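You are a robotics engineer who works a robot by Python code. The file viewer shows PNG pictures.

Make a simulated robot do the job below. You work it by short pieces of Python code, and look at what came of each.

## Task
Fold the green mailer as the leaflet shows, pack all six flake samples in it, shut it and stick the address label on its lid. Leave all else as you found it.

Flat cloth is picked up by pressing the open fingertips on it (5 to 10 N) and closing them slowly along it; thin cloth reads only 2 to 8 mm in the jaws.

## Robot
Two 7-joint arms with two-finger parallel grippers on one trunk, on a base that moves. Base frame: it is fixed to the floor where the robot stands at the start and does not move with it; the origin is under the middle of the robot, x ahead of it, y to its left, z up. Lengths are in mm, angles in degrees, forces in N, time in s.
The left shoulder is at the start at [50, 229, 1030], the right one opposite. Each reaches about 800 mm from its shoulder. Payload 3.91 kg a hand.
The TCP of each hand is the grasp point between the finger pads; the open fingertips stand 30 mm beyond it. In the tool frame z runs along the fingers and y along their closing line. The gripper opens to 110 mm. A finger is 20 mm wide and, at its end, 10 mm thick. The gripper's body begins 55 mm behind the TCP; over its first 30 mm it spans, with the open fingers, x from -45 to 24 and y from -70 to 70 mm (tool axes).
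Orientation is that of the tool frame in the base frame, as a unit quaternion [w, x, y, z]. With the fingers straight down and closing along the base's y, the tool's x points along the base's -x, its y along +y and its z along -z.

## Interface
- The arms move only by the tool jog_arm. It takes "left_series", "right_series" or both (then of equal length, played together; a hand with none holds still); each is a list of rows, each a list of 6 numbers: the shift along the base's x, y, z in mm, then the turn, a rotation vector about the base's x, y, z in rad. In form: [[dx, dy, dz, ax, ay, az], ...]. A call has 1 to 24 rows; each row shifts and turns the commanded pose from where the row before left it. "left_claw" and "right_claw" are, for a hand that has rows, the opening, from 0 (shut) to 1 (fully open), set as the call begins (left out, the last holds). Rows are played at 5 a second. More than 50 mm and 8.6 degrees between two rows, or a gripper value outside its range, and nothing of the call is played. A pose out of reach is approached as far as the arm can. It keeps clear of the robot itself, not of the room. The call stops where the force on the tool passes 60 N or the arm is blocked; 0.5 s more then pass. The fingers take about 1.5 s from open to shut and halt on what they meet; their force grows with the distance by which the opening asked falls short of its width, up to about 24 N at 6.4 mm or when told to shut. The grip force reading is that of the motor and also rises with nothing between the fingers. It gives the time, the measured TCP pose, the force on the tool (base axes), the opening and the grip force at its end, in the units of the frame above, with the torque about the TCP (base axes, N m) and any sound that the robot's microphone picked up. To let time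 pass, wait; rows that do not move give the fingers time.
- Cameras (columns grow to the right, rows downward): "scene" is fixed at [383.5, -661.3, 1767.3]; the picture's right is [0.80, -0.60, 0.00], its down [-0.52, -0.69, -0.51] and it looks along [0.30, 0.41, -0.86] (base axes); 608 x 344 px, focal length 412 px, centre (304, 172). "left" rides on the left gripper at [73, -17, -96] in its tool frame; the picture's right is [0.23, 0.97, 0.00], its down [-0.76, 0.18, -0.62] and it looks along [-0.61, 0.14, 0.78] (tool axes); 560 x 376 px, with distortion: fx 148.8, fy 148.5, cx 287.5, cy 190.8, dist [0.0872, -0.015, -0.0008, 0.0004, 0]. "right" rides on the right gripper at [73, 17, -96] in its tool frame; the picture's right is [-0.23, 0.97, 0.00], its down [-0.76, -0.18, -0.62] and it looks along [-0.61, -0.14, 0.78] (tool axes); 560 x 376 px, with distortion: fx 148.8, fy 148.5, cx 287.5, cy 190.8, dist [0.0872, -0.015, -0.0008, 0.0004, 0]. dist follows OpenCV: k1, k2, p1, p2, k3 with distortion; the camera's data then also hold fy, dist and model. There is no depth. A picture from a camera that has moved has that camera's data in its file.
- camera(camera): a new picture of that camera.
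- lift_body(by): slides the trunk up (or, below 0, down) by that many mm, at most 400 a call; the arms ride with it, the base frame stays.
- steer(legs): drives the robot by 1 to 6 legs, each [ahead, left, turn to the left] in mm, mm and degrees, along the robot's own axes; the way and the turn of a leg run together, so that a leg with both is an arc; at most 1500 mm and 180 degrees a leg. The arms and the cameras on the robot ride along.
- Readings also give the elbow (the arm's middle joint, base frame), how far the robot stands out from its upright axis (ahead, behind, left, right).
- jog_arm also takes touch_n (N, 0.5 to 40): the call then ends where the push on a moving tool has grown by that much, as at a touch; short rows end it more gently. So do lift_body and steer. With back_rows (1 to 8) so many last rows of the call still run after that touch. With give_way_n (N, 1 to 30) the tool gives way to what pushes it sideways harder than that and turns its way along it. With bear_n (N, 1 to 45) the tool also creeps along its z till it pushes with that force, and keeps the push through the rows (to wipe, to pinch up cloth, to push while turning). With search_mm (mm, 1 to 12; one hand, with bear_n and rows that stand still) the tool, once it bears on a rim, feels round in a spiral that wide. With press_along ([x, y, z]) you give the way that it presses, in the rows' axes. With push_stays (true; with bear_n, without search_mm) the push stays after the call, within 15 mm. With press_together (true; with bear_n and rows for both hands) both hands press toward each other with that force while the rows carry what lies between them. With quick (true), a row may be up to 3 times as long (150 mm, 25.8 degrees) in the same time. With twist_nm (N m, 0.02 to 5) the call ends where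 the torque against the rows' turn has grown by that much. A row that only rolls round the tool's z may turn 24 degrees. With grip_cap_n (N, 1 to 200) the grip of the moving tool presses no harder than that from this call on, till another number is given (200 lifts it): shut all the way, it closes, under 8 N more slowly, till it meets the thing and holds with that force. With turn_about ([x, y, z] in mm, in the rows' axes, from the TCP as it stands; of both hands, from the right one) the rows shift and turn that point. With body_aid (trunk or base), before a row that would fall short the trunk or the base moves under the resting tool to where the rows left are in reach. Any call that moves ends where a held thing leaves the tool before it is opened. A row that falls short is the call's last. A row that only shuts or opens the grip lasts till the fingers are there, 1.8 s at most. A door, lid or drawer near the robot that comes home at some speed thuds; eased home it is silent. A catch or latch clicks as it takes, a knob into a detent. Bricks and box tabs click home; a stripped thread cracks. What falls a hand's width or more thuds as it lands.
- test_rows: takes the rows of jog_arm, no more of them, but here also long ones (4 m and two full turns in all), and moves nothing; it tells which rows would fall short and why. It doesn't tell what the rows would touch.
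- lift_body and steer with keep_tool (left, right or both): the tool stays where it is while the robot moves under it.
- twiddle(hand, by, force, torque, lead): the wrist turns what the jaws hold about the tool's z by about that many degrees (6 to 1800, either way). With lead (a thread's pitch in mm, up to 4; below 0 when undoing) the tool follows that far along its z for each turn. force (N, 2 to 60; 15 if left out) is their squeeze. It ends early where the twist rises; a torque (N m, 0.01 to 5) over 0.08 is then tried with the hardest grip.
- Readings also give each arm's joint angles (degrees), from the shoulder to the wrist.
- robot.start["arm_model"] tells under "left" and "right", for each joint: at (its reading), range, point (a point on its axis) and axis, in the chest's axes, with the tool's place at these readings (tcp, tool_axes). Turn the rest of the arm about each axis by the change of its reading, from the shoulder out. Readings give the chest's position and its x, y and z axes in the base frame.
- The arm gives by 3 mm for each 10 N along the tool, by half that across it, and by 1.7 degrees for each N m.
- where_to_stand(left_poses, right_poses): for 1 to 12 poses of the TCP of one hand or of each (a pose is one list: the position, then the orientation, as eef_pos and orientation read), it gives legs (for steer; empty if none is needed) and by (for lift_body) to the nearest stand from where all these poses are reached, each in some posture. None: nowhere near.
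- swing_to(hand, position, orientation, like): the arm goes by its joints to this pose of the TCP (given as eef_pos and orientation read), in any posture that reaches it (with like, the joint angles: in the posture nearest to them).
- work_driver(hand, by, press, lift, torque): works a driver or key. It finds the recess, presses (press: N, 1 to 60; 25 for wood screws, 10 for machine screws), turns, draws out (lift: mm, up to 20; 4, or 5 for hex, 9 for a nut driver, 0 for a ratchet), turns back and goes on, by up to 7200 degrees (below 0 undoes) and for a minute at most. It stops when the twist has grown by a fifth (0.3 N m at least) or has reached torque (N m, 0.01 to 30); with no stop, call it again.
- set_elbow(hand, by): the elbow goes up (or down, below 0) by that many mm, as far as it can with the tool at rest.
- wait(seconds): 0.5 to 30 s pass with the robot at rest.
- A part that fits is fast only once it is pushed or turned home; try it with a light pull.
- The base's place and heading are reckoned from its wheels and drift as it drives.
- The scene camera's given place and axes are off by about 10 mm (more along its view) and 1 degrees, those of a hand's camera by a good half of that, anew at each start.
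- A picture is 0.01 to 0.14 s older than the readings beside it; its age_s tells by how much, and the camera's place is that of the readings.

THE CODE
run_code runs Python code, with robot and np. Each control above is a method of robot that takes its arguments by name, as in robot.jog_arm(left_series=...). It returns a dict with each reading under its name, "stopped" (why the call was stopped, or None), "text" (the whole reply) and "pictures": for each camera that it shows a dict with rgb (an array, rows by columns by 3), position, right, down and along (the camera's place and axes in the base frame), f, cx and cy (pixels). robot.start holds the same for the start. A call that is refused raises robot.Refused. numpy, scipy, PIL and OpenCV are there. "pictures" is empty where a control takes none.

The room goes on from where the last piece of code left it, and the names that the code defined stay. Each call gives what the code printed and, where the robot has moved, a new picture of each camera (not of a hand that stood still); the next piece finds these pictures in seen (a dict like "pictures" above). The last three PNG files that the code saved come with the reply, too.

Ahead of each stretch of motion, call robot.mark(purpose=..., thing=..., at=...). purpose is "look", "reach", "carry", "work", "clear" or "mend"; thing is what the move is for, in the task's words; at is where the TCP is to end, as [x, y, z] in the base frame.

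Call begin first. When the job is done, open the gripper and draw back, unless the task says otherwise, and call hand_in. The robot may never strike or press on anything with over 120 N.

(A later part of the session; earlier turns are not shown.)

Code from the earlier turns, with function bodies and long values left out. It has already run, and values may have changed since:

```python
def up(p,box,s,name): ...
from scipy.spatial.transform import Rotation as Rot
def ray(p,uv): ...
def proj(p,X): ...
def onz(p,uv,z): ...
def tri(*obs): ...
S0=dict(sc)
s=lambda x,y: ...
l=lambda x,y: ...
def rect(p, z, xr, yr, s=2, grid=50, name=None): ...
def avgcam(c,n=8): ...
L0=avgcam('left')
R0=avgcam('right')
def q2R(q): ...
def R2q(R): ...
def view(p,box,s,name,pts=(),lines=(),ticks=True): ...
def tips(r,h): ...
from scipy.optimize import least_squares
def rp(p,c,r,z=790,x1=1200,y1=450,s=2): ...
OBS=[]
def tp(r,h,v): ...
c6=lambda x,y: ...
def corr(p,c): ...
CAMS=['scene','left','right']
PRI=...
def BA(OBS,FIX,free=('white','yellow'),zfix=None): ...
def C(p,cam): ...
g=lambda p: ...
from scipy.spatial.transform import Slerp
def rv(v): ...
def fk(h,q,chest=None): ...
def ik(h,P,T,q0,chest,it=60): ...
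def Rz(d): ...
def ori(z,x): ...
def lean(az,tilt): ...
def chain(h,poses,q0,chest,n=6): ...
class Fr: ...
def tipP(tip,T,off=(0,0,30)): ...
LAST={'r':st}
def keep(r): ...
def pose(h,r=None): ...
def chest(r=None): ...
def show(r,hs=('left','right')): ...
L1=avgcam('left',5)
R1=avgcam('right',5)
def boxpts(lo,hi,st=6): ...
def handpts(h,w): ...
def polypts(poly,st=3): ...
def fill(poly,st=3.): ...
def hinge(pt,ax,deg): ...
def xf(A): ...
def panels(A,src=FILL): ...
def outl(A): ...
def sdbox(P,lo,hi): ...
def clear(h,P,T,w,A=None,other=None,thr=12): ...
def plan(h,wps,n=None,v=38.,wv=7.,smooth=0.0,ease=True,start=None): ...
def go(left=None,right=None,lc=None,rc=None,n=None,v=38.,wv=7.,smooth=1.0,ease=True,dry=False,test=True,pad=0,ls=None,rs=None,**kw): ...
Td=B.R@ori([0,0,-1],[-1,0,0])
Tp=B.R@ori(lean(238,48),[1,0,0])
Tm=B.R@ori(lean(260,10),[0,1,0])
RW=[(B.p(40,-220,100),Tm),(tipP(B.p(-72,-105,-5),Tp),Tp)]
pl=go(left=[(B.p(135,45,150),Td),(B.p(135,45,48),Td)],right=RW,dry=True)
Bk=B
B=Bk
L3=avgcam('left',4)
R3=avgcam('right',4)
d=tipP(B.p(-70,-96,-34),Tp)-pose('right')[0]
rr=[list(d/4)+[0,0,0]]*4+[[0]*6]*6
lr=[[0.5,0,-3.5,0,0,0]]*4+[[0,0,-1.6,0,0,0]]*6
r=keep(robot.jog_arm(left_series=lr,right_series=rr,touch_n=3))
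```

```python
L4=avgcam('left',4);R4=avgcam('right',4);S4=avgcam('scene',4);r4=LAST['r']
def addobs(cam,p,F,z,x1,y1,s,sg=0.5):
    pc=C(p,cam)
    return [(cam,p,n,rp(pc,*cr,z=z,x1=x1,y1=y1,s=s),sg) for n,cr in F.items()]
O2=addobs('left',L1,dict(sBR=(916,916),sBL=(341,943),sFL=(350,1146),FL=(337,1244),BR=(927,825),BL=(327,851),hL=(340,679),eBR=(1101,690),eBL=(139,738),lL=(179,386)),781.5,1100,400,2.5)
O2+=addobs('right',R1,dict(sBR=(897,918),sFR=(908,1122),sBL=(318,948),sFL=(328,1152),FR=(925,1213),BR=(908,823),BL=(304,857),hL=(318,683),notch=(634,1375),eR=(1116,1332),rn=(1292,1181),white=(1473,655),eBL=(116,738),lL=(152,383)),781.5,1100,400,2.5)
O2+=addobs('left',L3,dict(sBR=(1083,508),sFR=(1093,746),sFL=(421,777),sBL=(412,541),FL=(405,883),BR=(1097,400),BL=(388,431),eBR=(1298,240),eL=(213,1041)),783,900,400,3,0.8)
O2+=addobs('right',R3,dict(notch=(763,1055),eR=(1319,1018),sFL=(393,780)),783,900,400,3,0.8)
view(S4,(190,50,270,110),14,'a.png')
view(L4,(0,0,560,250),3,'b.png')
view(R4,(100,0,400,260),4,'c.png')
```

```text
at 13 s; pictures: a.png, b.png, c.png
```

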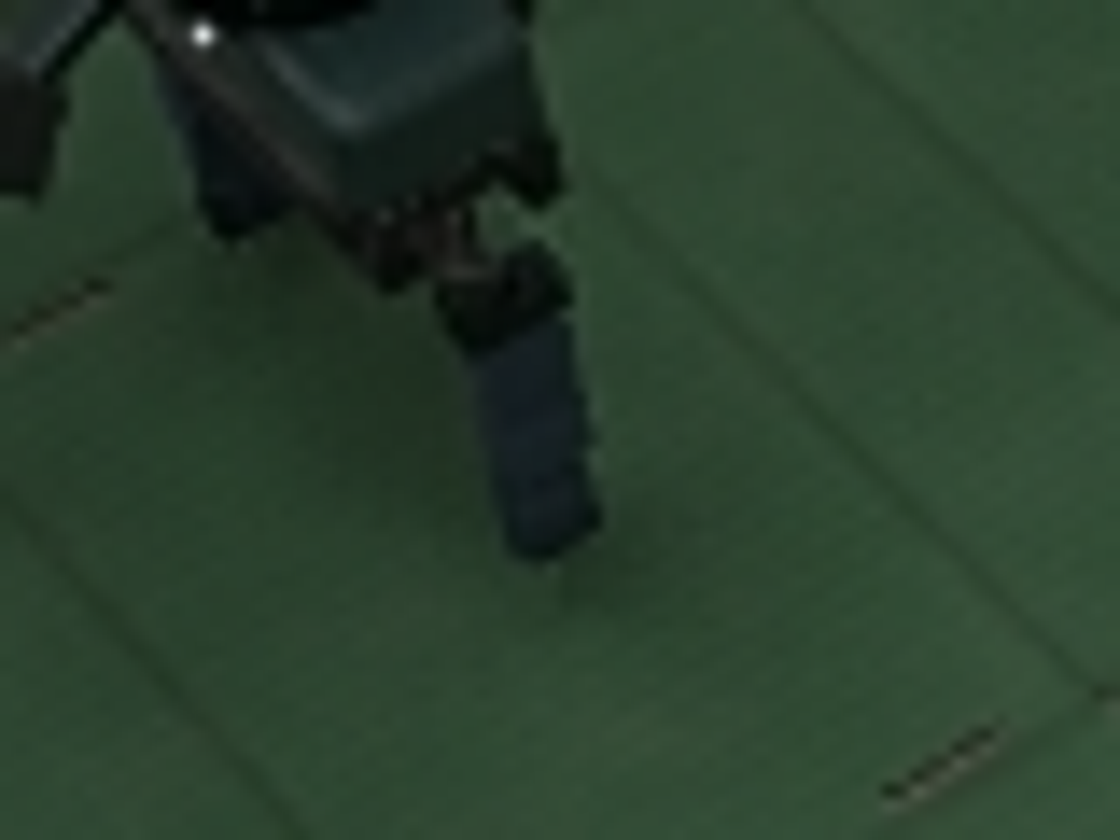

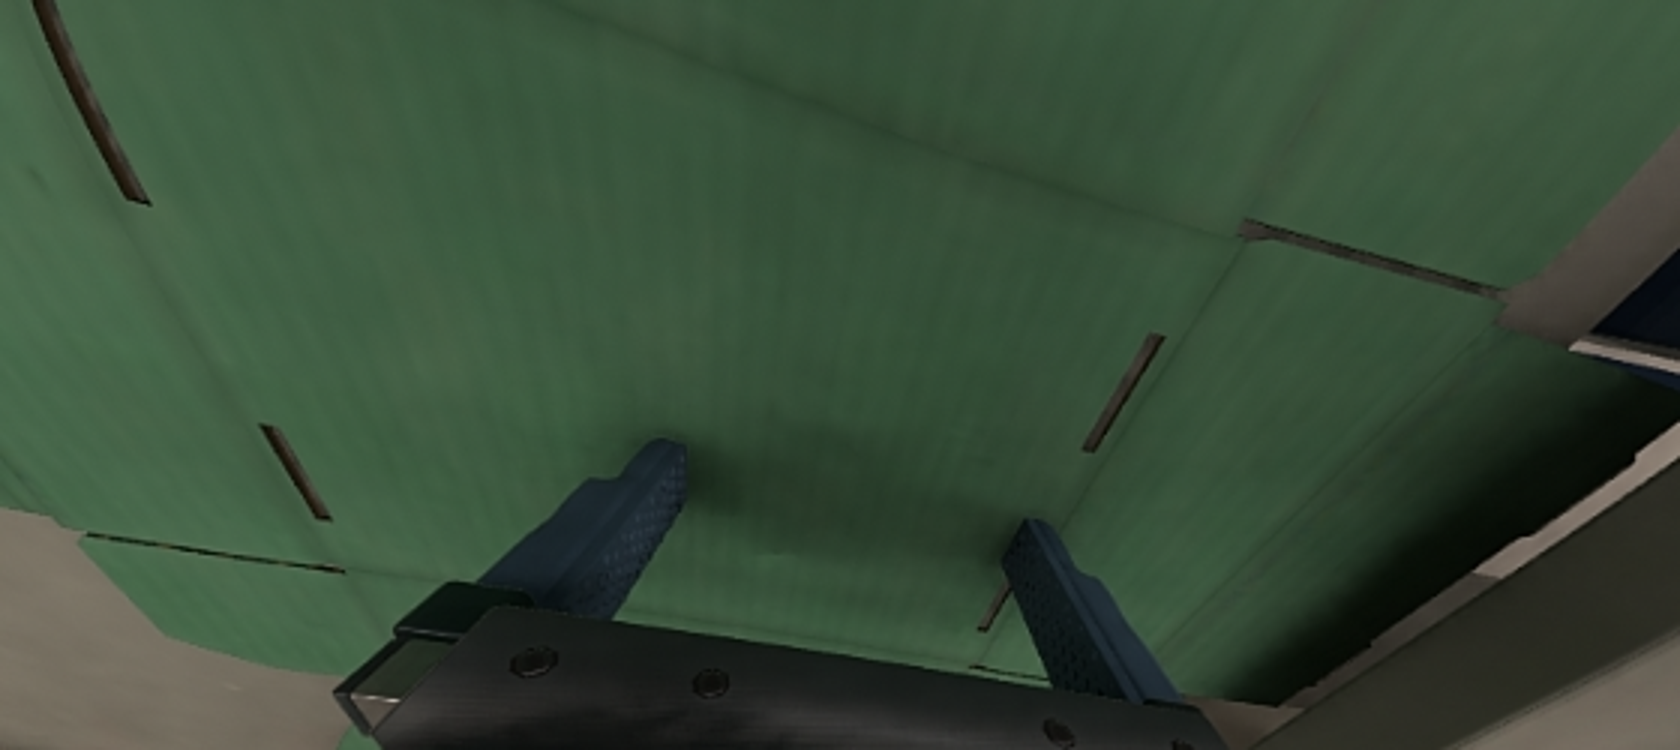

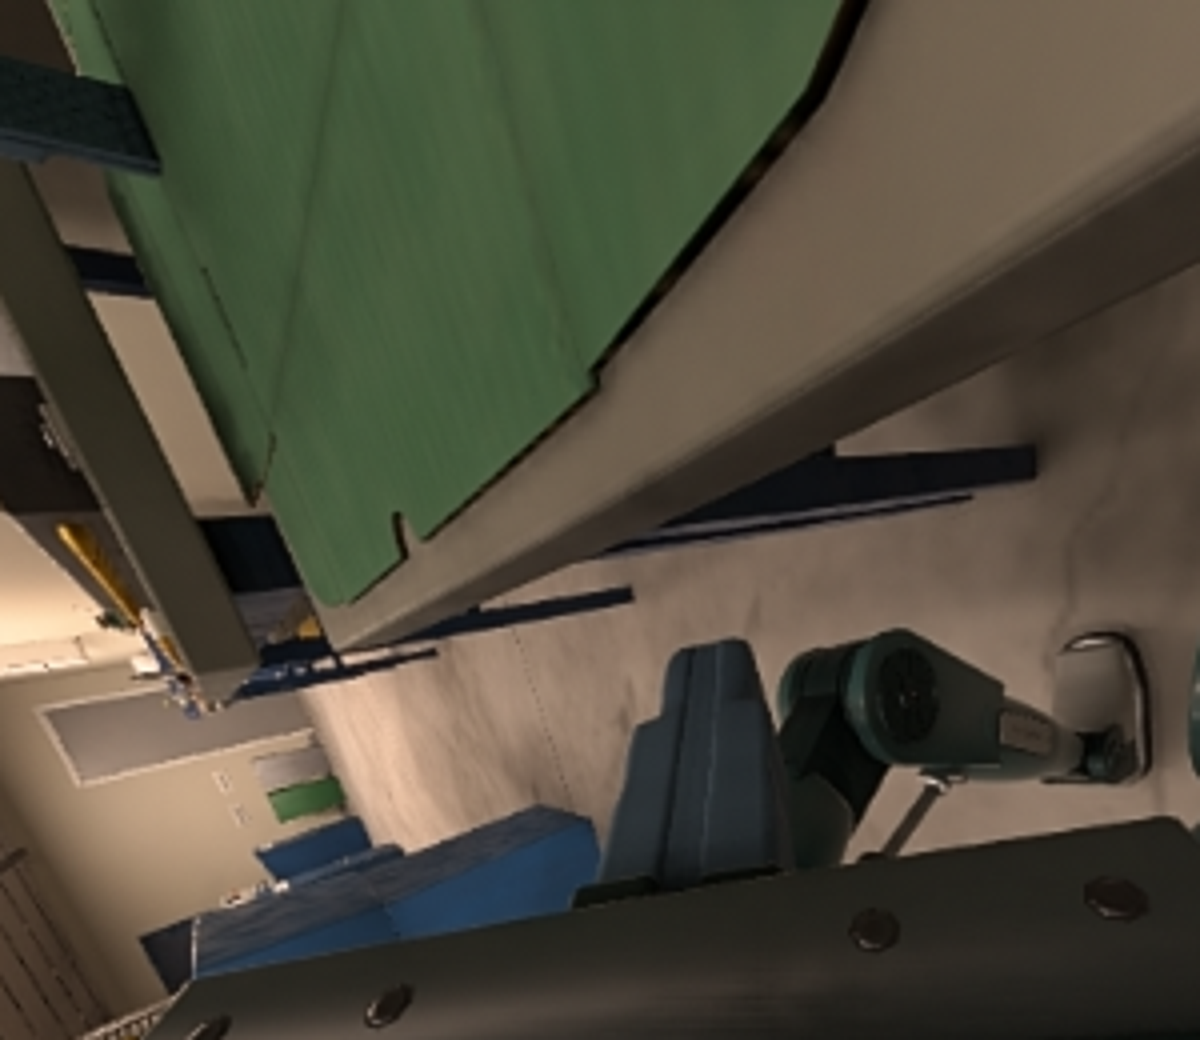

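```python
f3=lambda x,y:np.array([x/3-.5,y/3-.5])
O2+=[('left',L4,n,f3(*uv),0.8) for n,uv in dict(sFL=(1122,392),sBR=(294,473),FL=(1250,241),eBR=(166,637)).items()]
O2+=[('right',R4,'notch',np.array([100+398/4-.5,512/4-.5]),1.0)]
FIX2=[('scene',S4,tp(r4,'left',[0,-64,30]),np.array([190+565/14-.5,50+548/14-.5]),0.5),('left',L4,tp(r4,'left',[0,-55,30]),c6(294,228),1.5),('left',L4,tp(r4,'left',[0,55,30]),c6(949,362),1.5),
      ('right',R4,tp(r4,'right',[10,0,30]),np.array([100+706/4-.5,644/4-.5]),1.5)]
def BA2(OBS,FIX,free=('white','yellow')):
    names=sorted({o[2] for o in OBS});old={id(L0),id(R0)}
    x0=[np.zeros(18),[782.4,0,0,0]]
    for n in names:
        o=[o for o in OBS if o[2]==n][-1]; x0.append(onz(o[1],o[3],820 if n in free else 782))
    x0=np.concatenate(x0)
    def res(x):
        Cc={c:x[6*i:6*i+6] for i,c in enumerate(CAMS)};z=x[18];P={n:x[22+3*i:25+3*i] for i,n in enumerate(names)}
        r=[Cc[c]/PRI[c] for c in CAMS]+[x[19:22]/[8,8,.01],[(z-782.4)/.5]]
        cache={}
        def cp(cam,p):
            if id(p) not in cache: cache[id(p)]=corr(p,Cc[cam])
            return cache[id(p)]
        for cam,p,n,uv,sg in OBS:
            X=P[n]
            if id(p) in old: X=rv([0,0,x[21]])@X+[x[19],x[20],0]
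            r.append((proj(cp(cam,p),X)-uv)/sg)
        for cam,p,X,uv,sg in FIX: r.append((proj(cp(cam,p),X)-uv)/sg)
        for n in names:
            if n not in free: r.append([(P[n][2]-z+(2 if n=='tc' else 0))/0.5])
        return np.concatenate(r)
    so=least_squares(res,x0,loss='soft_l1',x_scale='jac');x=so.x
    print('cost',so.cost,len(so.fun),'z',x[18],'odo',x[19:21],np.degrees(x[21]))
    Cc={c:x[6*i:6*i+6] for i,c in enumerate(CAMS)}
    for c in CAMS: print(c,np.degrees(Cc[c][:3]).round(2).tolist(),Cc[c][3:])
    return Cc,x[18],{n:x[22+3*i:25+3*i] for i,n in enumerate(names)},x[19:22]
CC,ZB,PT,ODO=BA2(OBS+O2,FIX2)
fc=(PT['FL']+PT['FR'])/2;dv=(PT['FL']-PT['FR'])+(PT['BL']-PT['BR'])+(PT['sFL']-PT['sFR'])+(PT['sBL']-PT['sBR'])
B=Fr([fc[0],fc[1],782.4],np.degrees(np.arctan2(-dv[0],dv[1])));print(B.o,B.yaw)
for n,v in PT.items(): print(n,B.inv(v))
Sc=C(S0,'scene')
def vline(o1,o2):
    (a,d),(b,e)=ray(*o1),ray(*o2);t=np.linalg.solve(np.c_[d[:2],-e[:2]],(b-a)[:2]);return B.inv(a+d*t[0])
print('leg far-right corner',vline((Sc,s(112,285)),(C(L4,'left'),f3(1620,343))),vline((Sc,s(112,285)),(C(R4,'right'),(100+250/4,518/4))))
print('flap tip',[B.inv(onz(C(L4,'left'),f3(*uv),782.4)) for uv in[(1500,323),(1570,350),(1680,392),(1640,452),(1280,705)]])
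```

```text
cost 59.57803063203725 210 z 782.4255669264385 odo [-3.3 -3.3] -0.05599138911708984
scene [-1.8, 0.09, 0.03] [-2.4  3.4 -0.8]
left [-0.16, 0.03, 0.19] [ 2.6  2.6 -6.4]
right [-1.29, -0.55, 0.51] [11.1 -4.7 -8.4]
[609.2 148.6 782.4] 2.392970558932161
BL [154.2 117.7   0.1]
BR [ 153.8 -121.7    0.6]
FL [ -0.2 119.6   0.3]
FR [   0.2 -119.6   -0.1]
eBL [204.  189.7   0.1]
eBR [ 204.6 -192.8    0.1]
eL [-50.8 187.8  -0.1]
eR [ -51.4 -191.3   -0.8]
hL [222.6 109.2   0.2]
lL [344.6 167.9   0.2]
notch [-57.1  -2.5  -0.5]
rf [ 148.3 -266.2   -0. ]
rn [   6.5 -265.3   -0.3]
sBL [117.2 112.9   0. ]
sBR [ 117.  -115.7    0.3]
sFL [ 36.1 113.    0.1]
sFR [  36.3 -115.5    0.1]
tc [-84.5 213.   -2.1]
white [ 179.4 -349.7   37.3]
yellow [ 339.5 -321.7   37.8]
leg far-right corner [ -1.5 253.7 -18.1] [ -5.3 238.6  -3.7]
flap tip [array([  2.5, 191.6,   0. ]), array([  3.9, 214.4,   0. ]), array([  5.9, 253.3,   0. ]), array([ 20.8, 263.4,   0. ]), array([146.4, 263.8,   0. ])]
at 13 s; pictures: none, as the robot has not moved
```

```python
Lc=C(L0,'left');Rc=C(R0,'right')
l4=lambda x,y:(230+x/4-.5,90+y/4-.5)
for n,uv in dict(own_r=(194,68),own_l=(218,72),nb_r=(247,81),nb_l=(272,85)).items(): print(n,B.inv(onz(Lc,l4(*uv),0))-[-3,-3,0])
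def onplane(p,uv,P0,nrm):
    o,d=ray(p,uv);return o+d*((P0-o)@nrm)/(d@nrm)
for u0 in(-45,-55,-62):
    print(u0,[B.inv(onplane(Lc,c6(*uv),B.p(u0-3,0,0),B.d([1,0,0])))+[3,3,0] for uv in[(535,193),(616,203),(716,303),(803,315)]])
print('scene leg',[B.inv(onz(Sc,s(*uv),780)) for uv in[(66,332),(118,305)]])
view(L0,(250,90,340,190),12,'a.png')
view(g(R4),(130,110,220,190),12,'b.png')
```

```text
own_r [ -38.4  155.8 -782.4]
own_l [ -40.2  193.1 -782.4]
nb_r [ -36.8  239.8 -782.4]
nb_l [ -38.7  279.6 -782.4]
-45 [array([ -45. ,  159.2, -113.9]), array([ -45. ,  197.2, -118.9]), array([-45. , 241.1, -40.7]), array([-45. , 278.6, -42.4])]
-55 [array([-55. , 160.2, -92.2]), array([-55. , 196.1, -96.9]), array([-55. , 237.5, -23. ]), array([-55. , 273. , -24.6])]
-62 [array([-62. , 160.9, -77. ]), array([-62. , 195.3, -81.5]), array([-62. , 235.1, -10.6]), array([-62. , 269.1, -12.2])]
scene leg [array([-48.6, 220.2,  -2.4]), array([-11.4, 219.6,  -2.4])]
at 13 s; pictures: a.png, b.png
```

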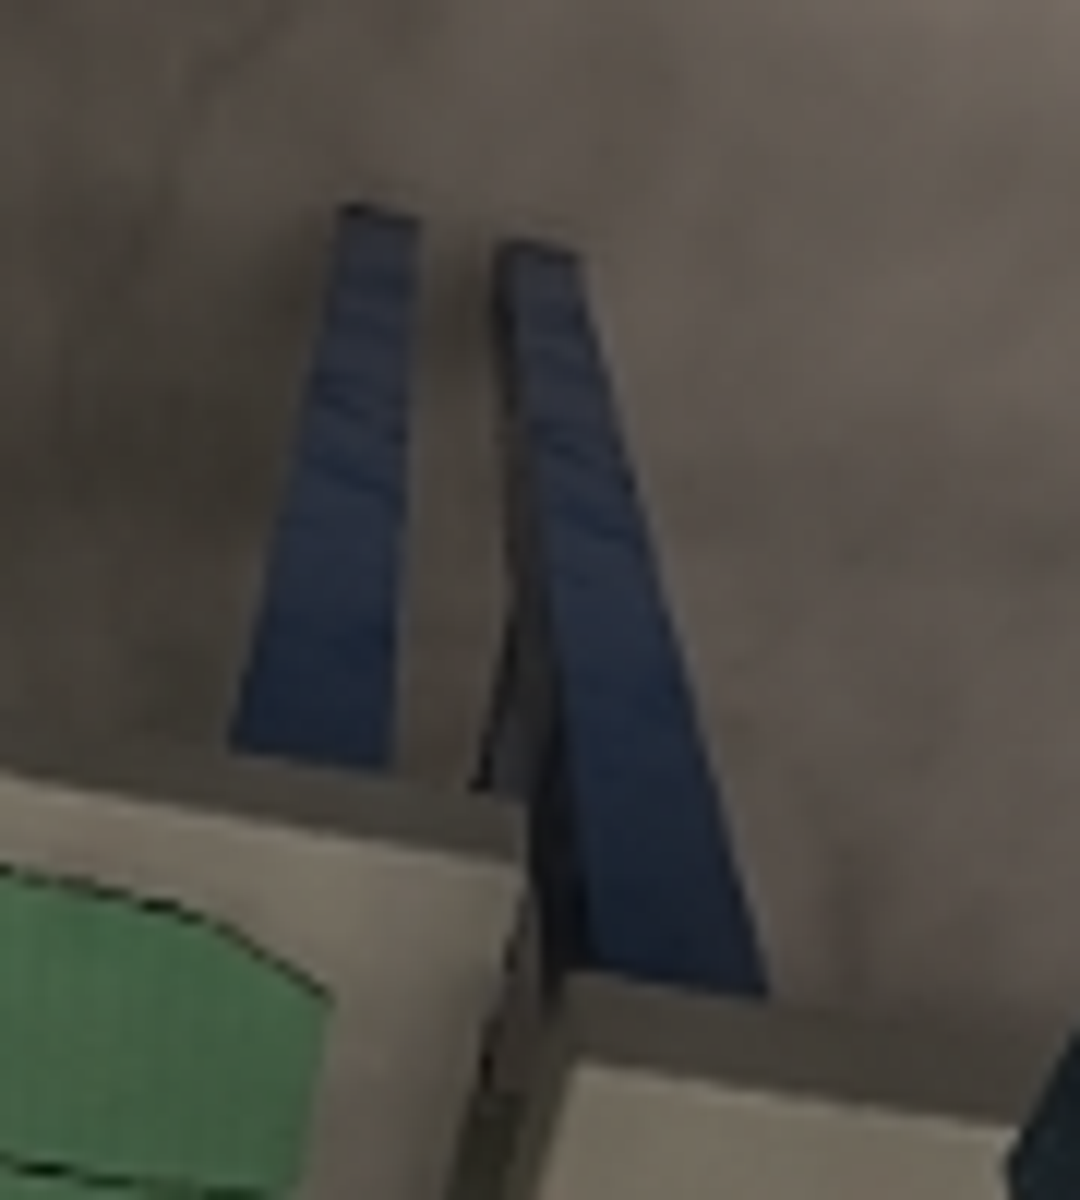

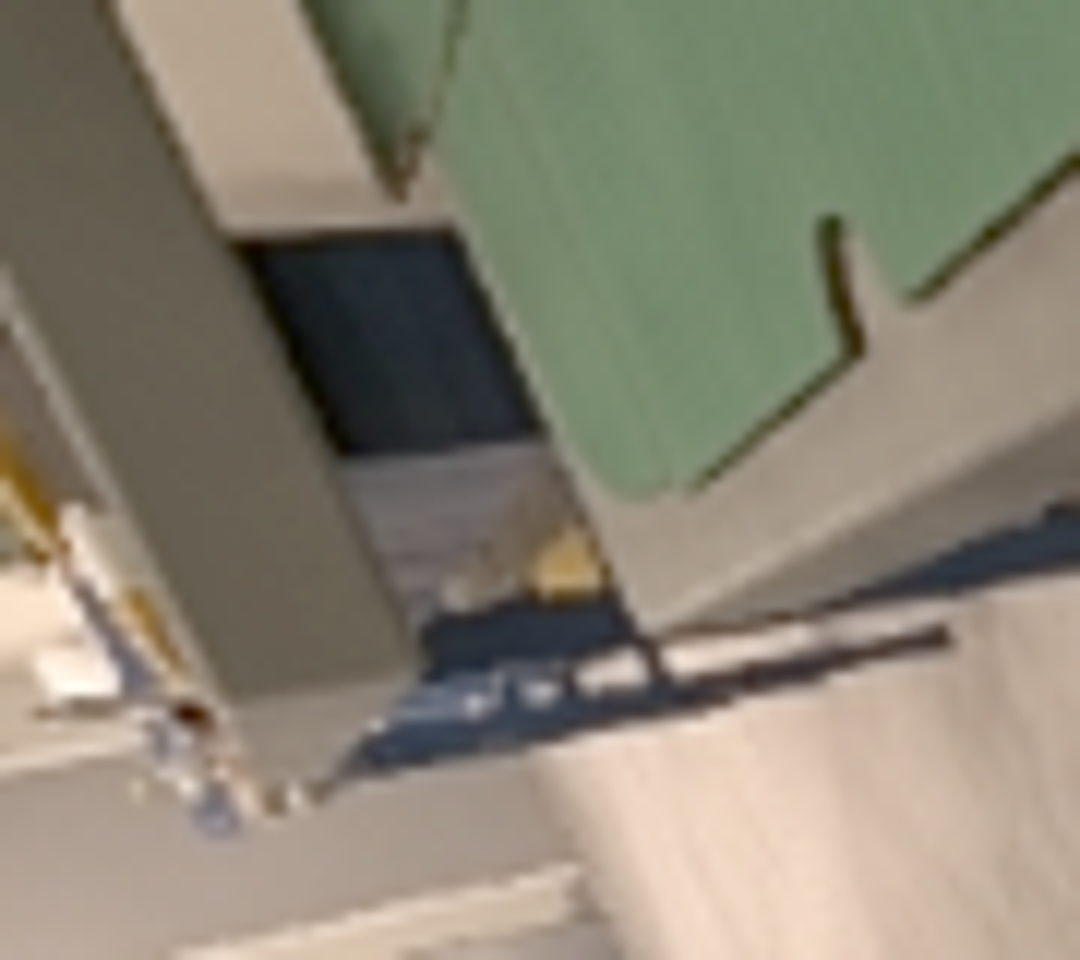

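```python
P,T=pose('left')
rows,_=plan('left',[(P+B.d([0,-37,0]),T),(P+B.d([-48,-36,0]),T)],n=12,smooth=0.12)
rows=np.vstack([np.zeros((3,6)),rows,np.zeros((1,6))])
print(np.cumsum(rows[:,:3],0)@B.R)
robot.mark(purpose='carry',thing='green mailer',at=(P+B.d([-48,-36,0])).tolist())
r=keep(robot.jog_arm(left_series=rows.tolist(),bear_n=6,push_stays=True));show(r)
L5=avgcam('left',4);R5=avgcam('right',4);S5=avgcam('scene',4)
B0=B;B=Fr(B0.p(-48,-36,0),B0.yaw)
view(C(L5,'left'),(0,0,560,250),3,'a.png',lines=outl({}))
view(C(S5,'scene'),(140,0,400,180),5,'b.png',lines=outl({}))
```

```text
[[  0.    0.    0. ]
 [  0.    0.    0. ]
 [  0.    0.    0. ]
 [ -0.   -3.9   0. ]
 [  0.  -11.6   0. ]
 [ -0.  -19.3   0. ]
 [ -0.  -27.    0. ]
 [ -0.9 -33.8   0. ]
 [ -5.8 -36.6   0. ]
 [-13.2 -36.7   0. ]
 [-21.  -36.6   0. ]
 [-28.7 -36.4   0. ]
 [-36.4 -36.2   0. ]
 [-44.1 -36.1   0. ]
 [-48.  -36.    0. ]
 [-48.  -36.    0. ]]
t 16.8 stopped: None | chest [269.7, 100.5, 1180.5] [273.4, 104.7, 2.7]
 l tcp [646.7 163.6 812.4] tipB [38.2 13.4  0. ] F [2.9, 1.2, 7.0] M [0.01, -0.02, -0.09] w 109.9 g 0.0 q [63, 23, -91, 101, 63, -84, 80]
 r tcp [482.5  31.  770.3] tipB [-119.7  -93.3  -32.2] F [0.2, -0.2, 0.0] M [0.02, -0.03, 0.01] w 0.1 g 16.6 q [-38, 30, -26, 129, -151, 39, 35]
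  ["left joints allow a turn about the tool's z of: [260.0, -130.0]"]
at 17 s; pictures: scene, left, a.png, b.png
```

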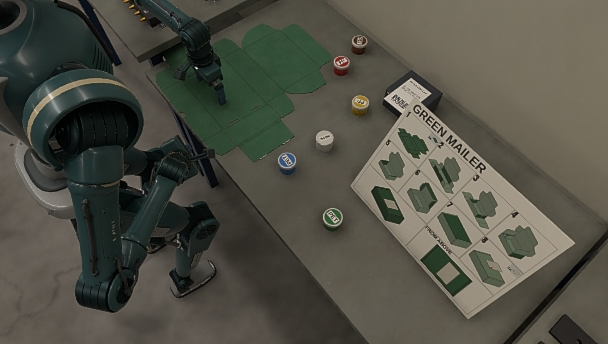

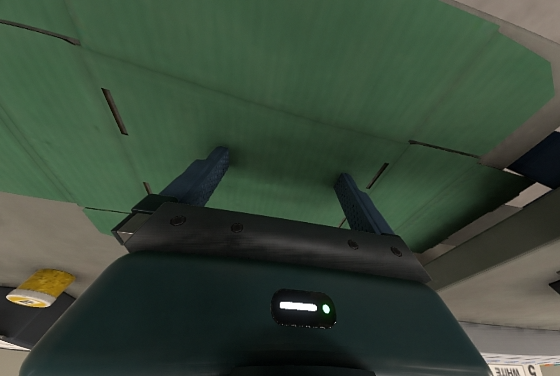

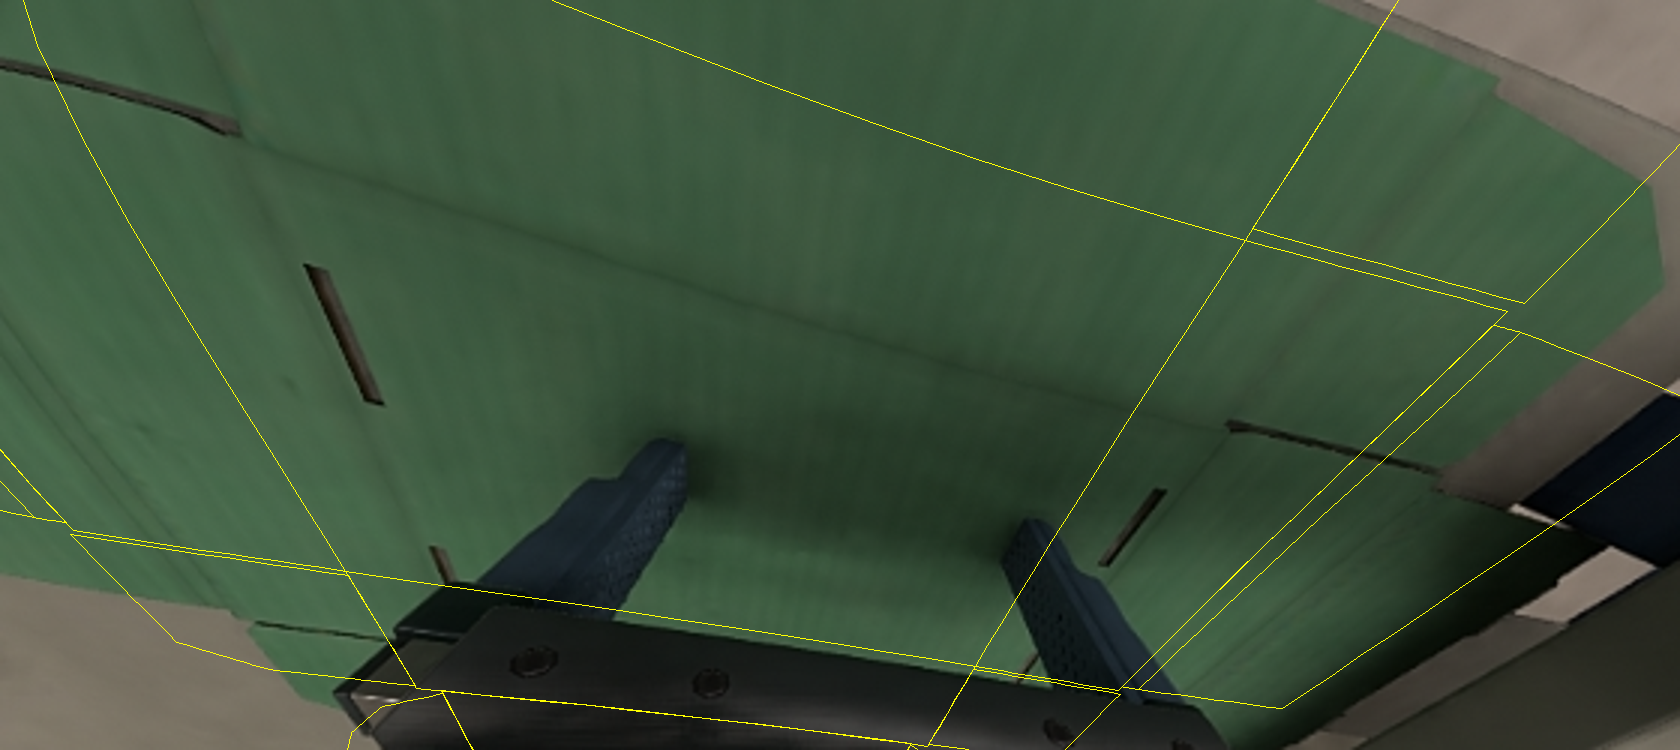

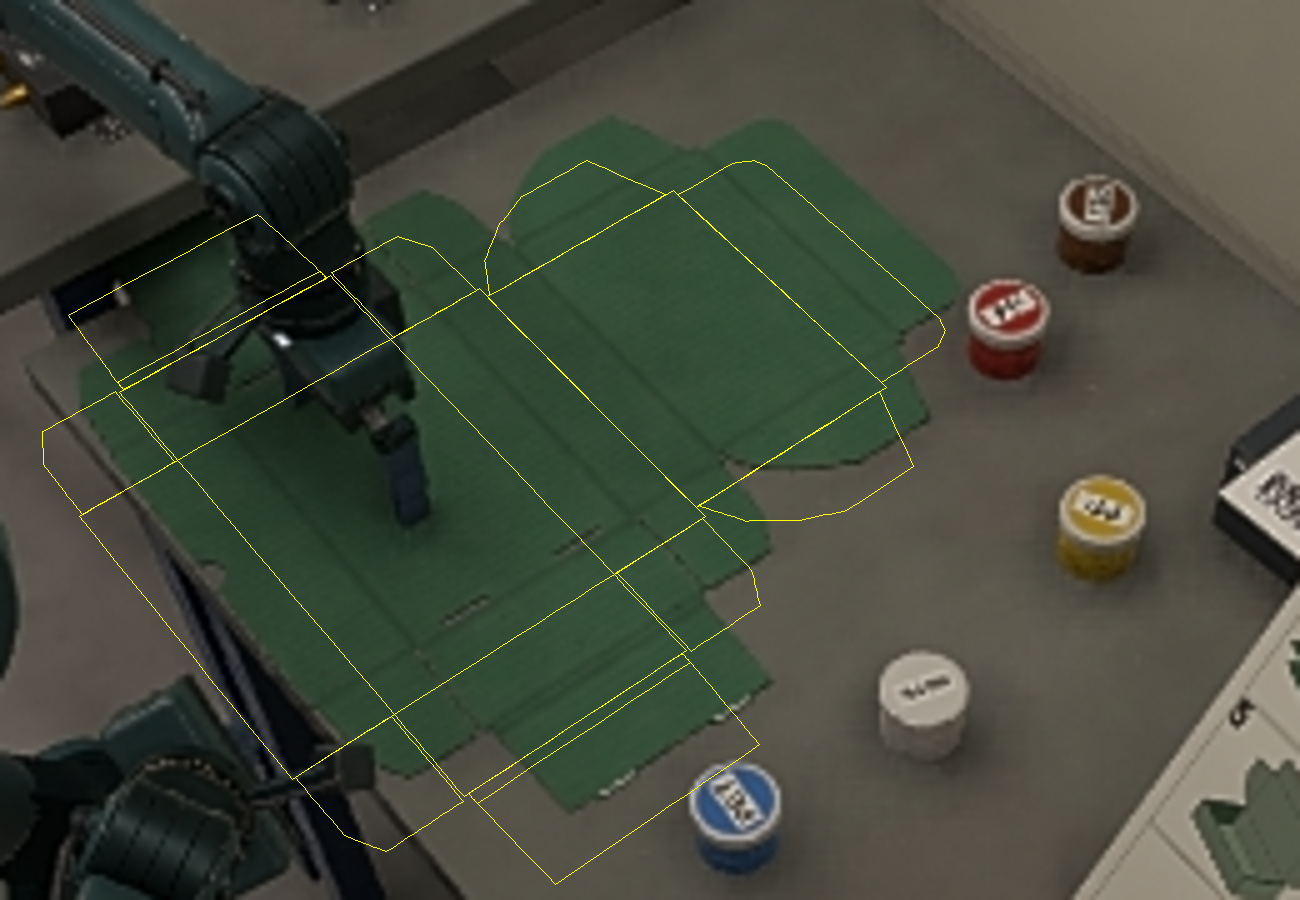

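```python
SL=dict(sFL=(36.2,114.3),sFR=(36.2,-114.3),sBL=(117.1,114.3),sBR=(117.1,-114.3),FL=(0,119.6),FR=(0,-119.6),BL=(154,119.6),BR=(154,-119.6))
def fitB(obs,B):
    def res(x):
        F=Fr([x[0],x[1],782.4],x[2]);return np.concatenate([proj(p,F.p(*(SL[n] if isinstance(n,str) else n[:2]),0 if isinstance(n,str) or len(n)<3 else n[2]))-uv for p,n,uv in obs])
    so=least_squares(res,[B.o[0],B.o[1],B.yaw]);print('fit',so.x,'res',so.fun);return Fr([so.x[0],so.x[1],782.4],so.x[2])
p=C(L5,'left')
B=fitB([(p,'sFL',f3(1131,526)),(p,'sFR',f3(345,337)),(p,'FR',f3(228,136)),(p,'FL',f3(1236,432))],B)
print(B0.inv(B.o),B.yaw-B0.yaw,'left tips',B.inv(pose('left')[0]))
view(p,(0,0,560,250),3,'a.png',lines=outl({}))
view(C(R5,'right'),(100,0,400,260),4,'b.png',lines=outl({}))
view(g(p),(440,130,560,250),10,'c.png')
```

```text
fit [597.4 141.1   1.7] res [ 0.7  0.7  0.8  0.7  0.1 -0.9 -1.7 -1.2]
[-12.1  -7.1   0. ] -0.6806039689662351 left tips [49.9 21.  30. ]
at 17 s; pictures: a.png, b.png, c.png
```

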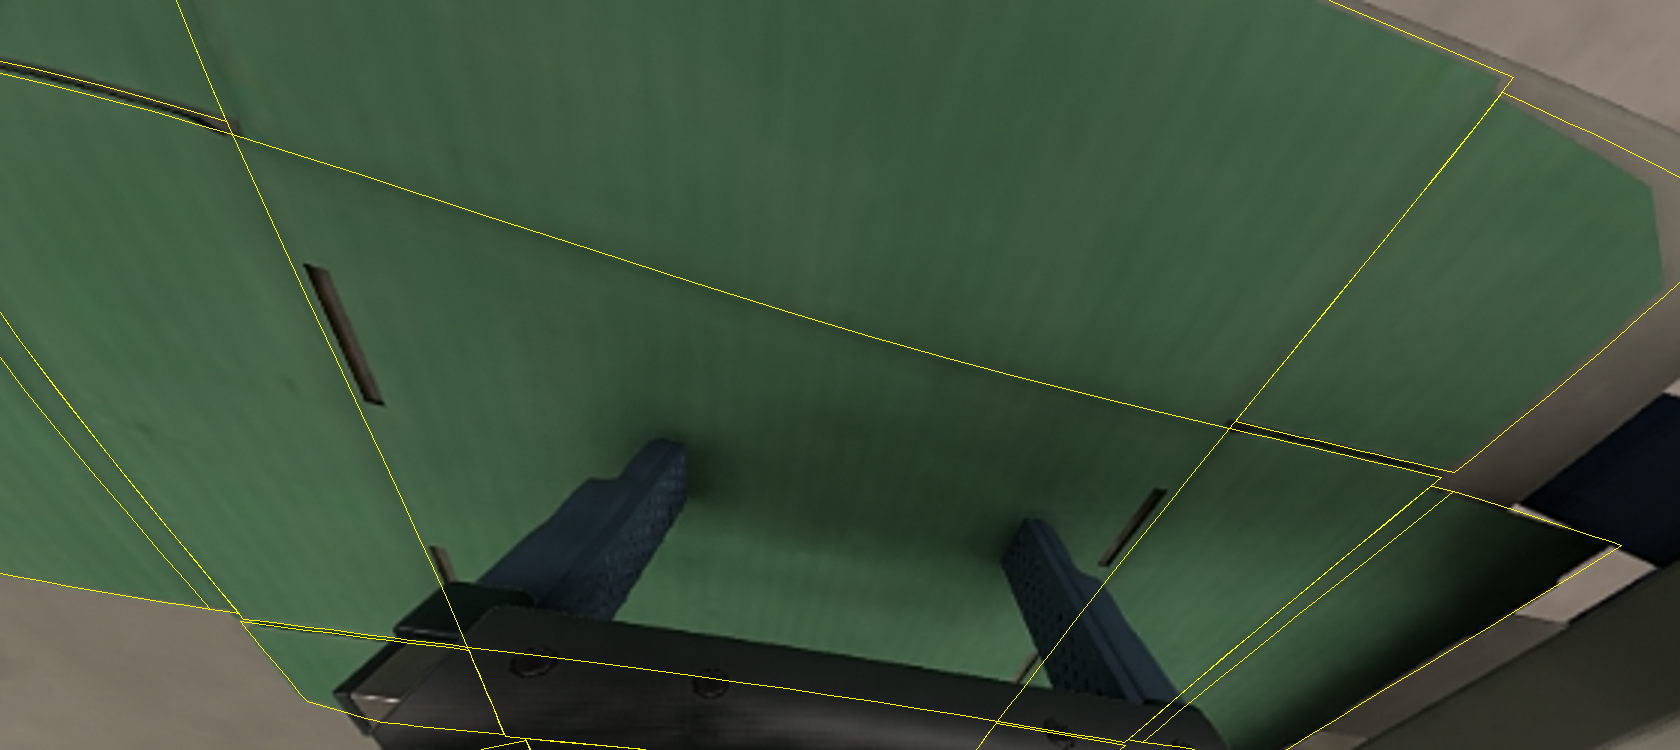

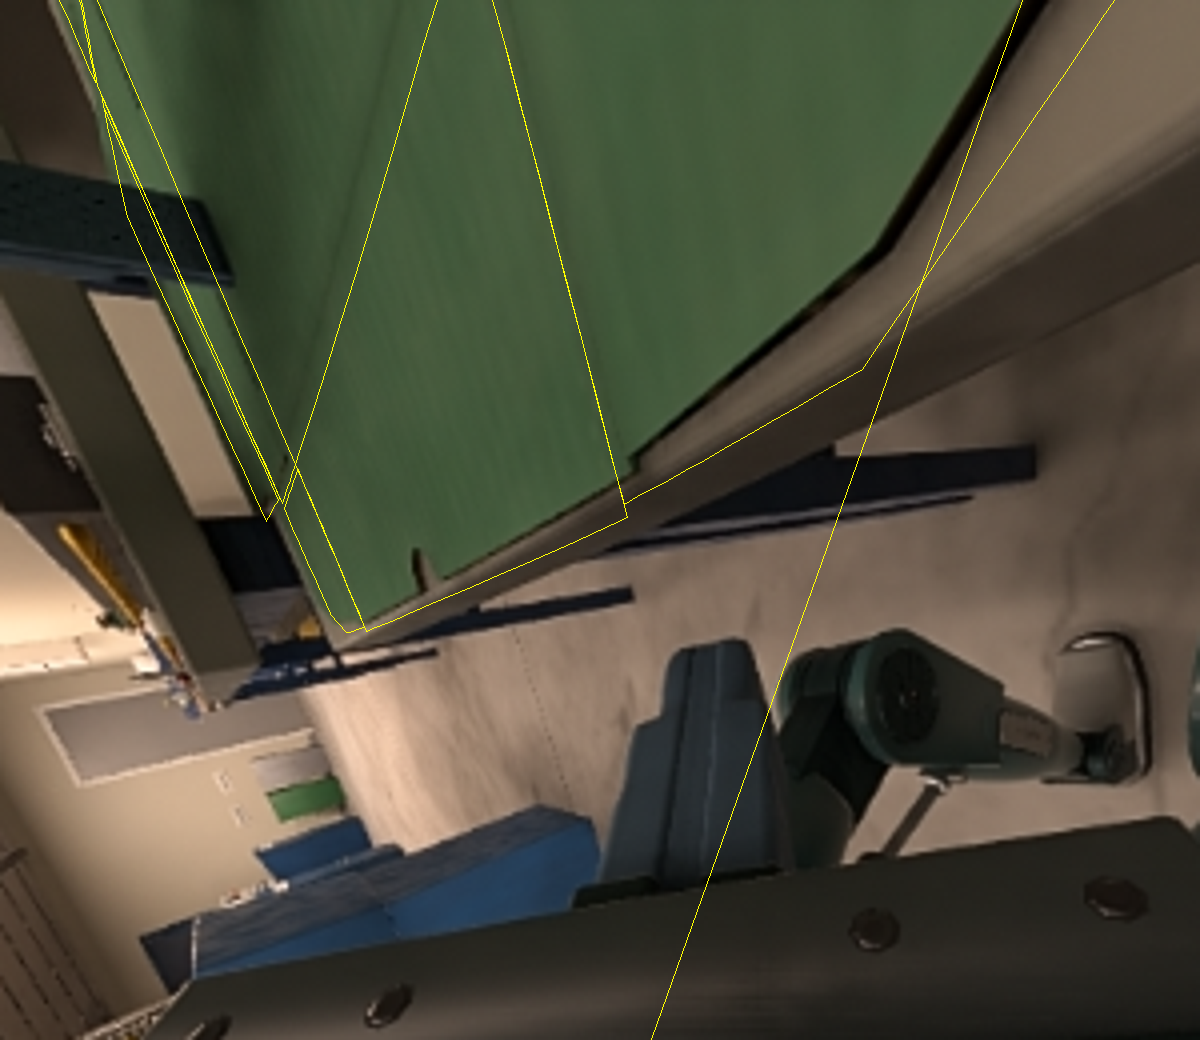

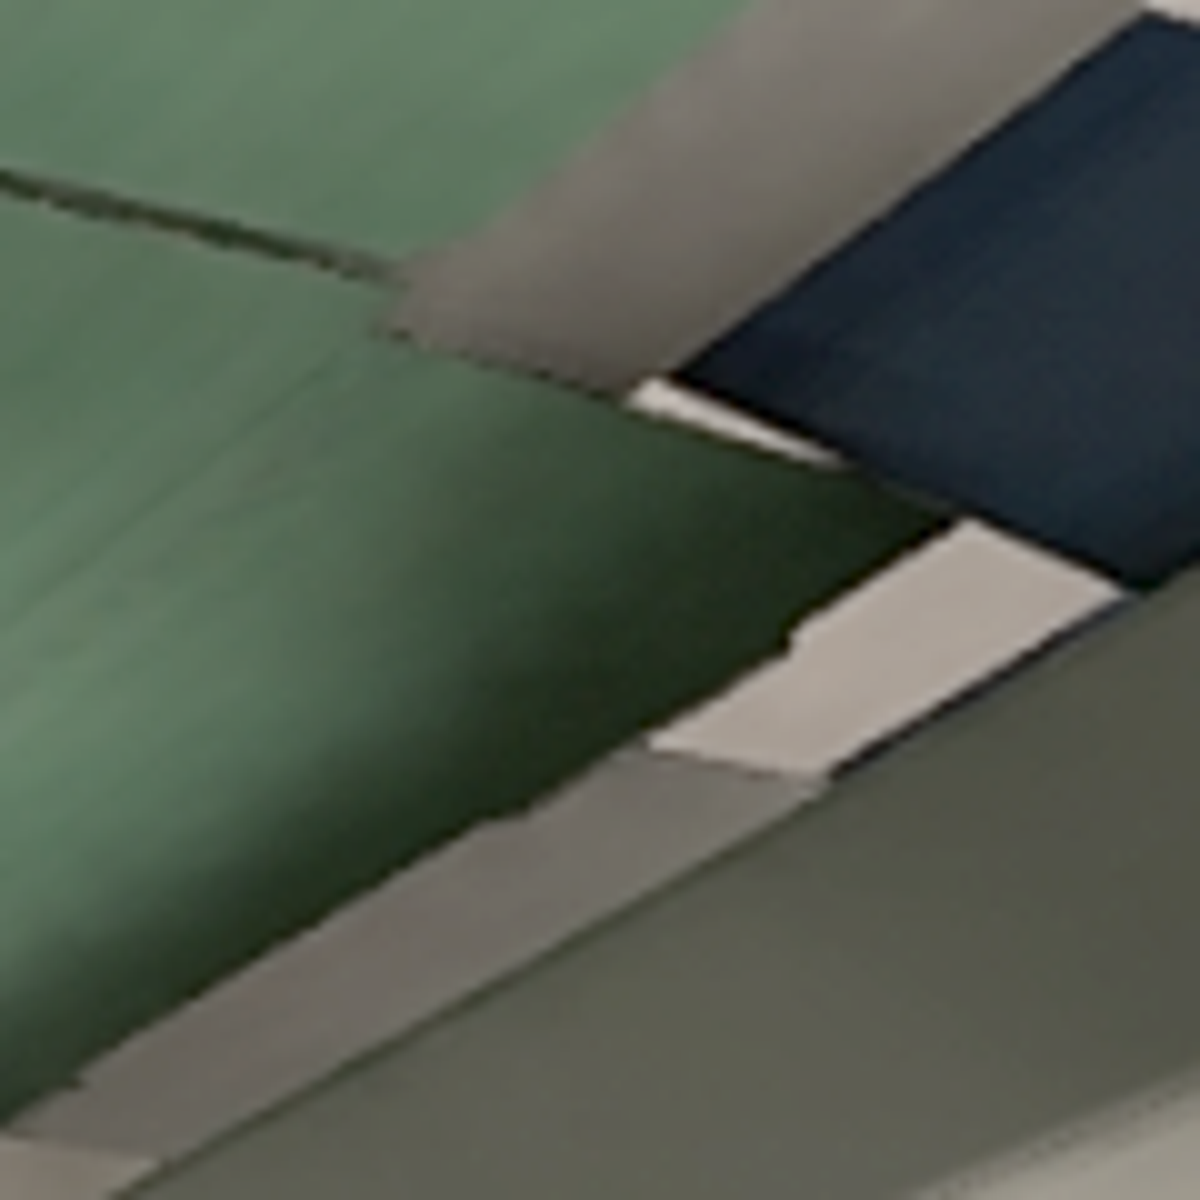

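```python
for cam,p,n,uv,sg in OBS+O2:
    X=PT[n]
    if p is L0 or p is R0: X=rv([0,0,ODO[2]])@X+[ODO[0],ODO[1],0]
    e=proj(C(p,cam),X)-uv
    if np.abs(e).max()>0.9: print(cam,[k for k in('S0','L0','R0','L1','R1','L3','R3','L4','R4') if globals()[k] is p],n,e)
for cam,p,X,uv,sg in FIX2: print(cam,proj(C(p,cam),X)-uv)
Te=B.R@ori(lean(180,6),[0,-1,0])
Pe=tipP(B.p(-70,-133,12),Te,(0,35,30))
pl=go(right=[(pose('right')[0]+B.d([5,-20,50]),Slerp([0,1],Rot.from_matrix([pose('right')[1],Te]))(.4).as_matrix()),(Pe,Te)],dry=True)
Te2=B.R@ori(lean(190,30),[0,-1,0])
chain('right',[('e',Pe,Te),('e2',tipP(B.p(-55,-125,15),Te2,(0,35,30)),Te2),('e3',tipP(B.p(22,-105,40),Te2,(0,35,30)),Te2)],LAST['r']['right_joint angles'],chest());
view(R0,(150,120,450,300),5,'a.png');view(L0,(110,120,410,300),5,'b.png')
```

```text
scene ['S0'] tc [-1.3 -0.8]
right ['R0'] BL [1.1 0.2]
left ['L1'] FL [0.1 2. ]
right ['R1'] eR [ 1.  -0.9]
right ['R1'] lL [-1.3 -0.3]
right ['R3'] notch [-0.3  1. ]
right ['R3'] sFL [0.8 1.5]
left ['L4'] sFL [-1.7  1.7]
left ['L4'] sBR [0.4 1.1]
left ['L4'] FL [-1.9 -1. ]
left ['L4'] eBR [-1.3 -0.5]
right ['R4'] notch [1.6 3. ]
scene [-0.3  0.5]
left [-0.3 -1.5]
left [-2. -2.]
right [-0.4  4.7]
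14 rows; right hand would fall short: row 3, 4, 5, 6, 7, 8, 9, 10, 11, 12, 13, 14 (row 3: the arm would meet the robot's body; short by 10.0 mm and 6.0 degrees; another posture of the arm reaches the last pose; with body_aid the robot looks for a place from which the rows are in reach) {'right': (np.float64(10.0), np.float64(6.9))}
  e              [ -29.  -23.   14.  140. -164.   99.   69.] err 77 26 worst 154 elbow [205. -15. 919.] wrist [ 474. -135.  980.]
  e2             [ -42.  -23.    4.  141. -164.   69.   63.] err 55 15 worst 146 elbow [150. -14. 954.] wrist [438. -99. 968.]
  e3             [ -22.  -23.    7.  134. -164.   80.   66.] err 64 20 worst 124 elbow [236. -11. 908.] wrist [ 515. -100.  979.]
at 17 s; pictures: scene, a.png, b.png
```

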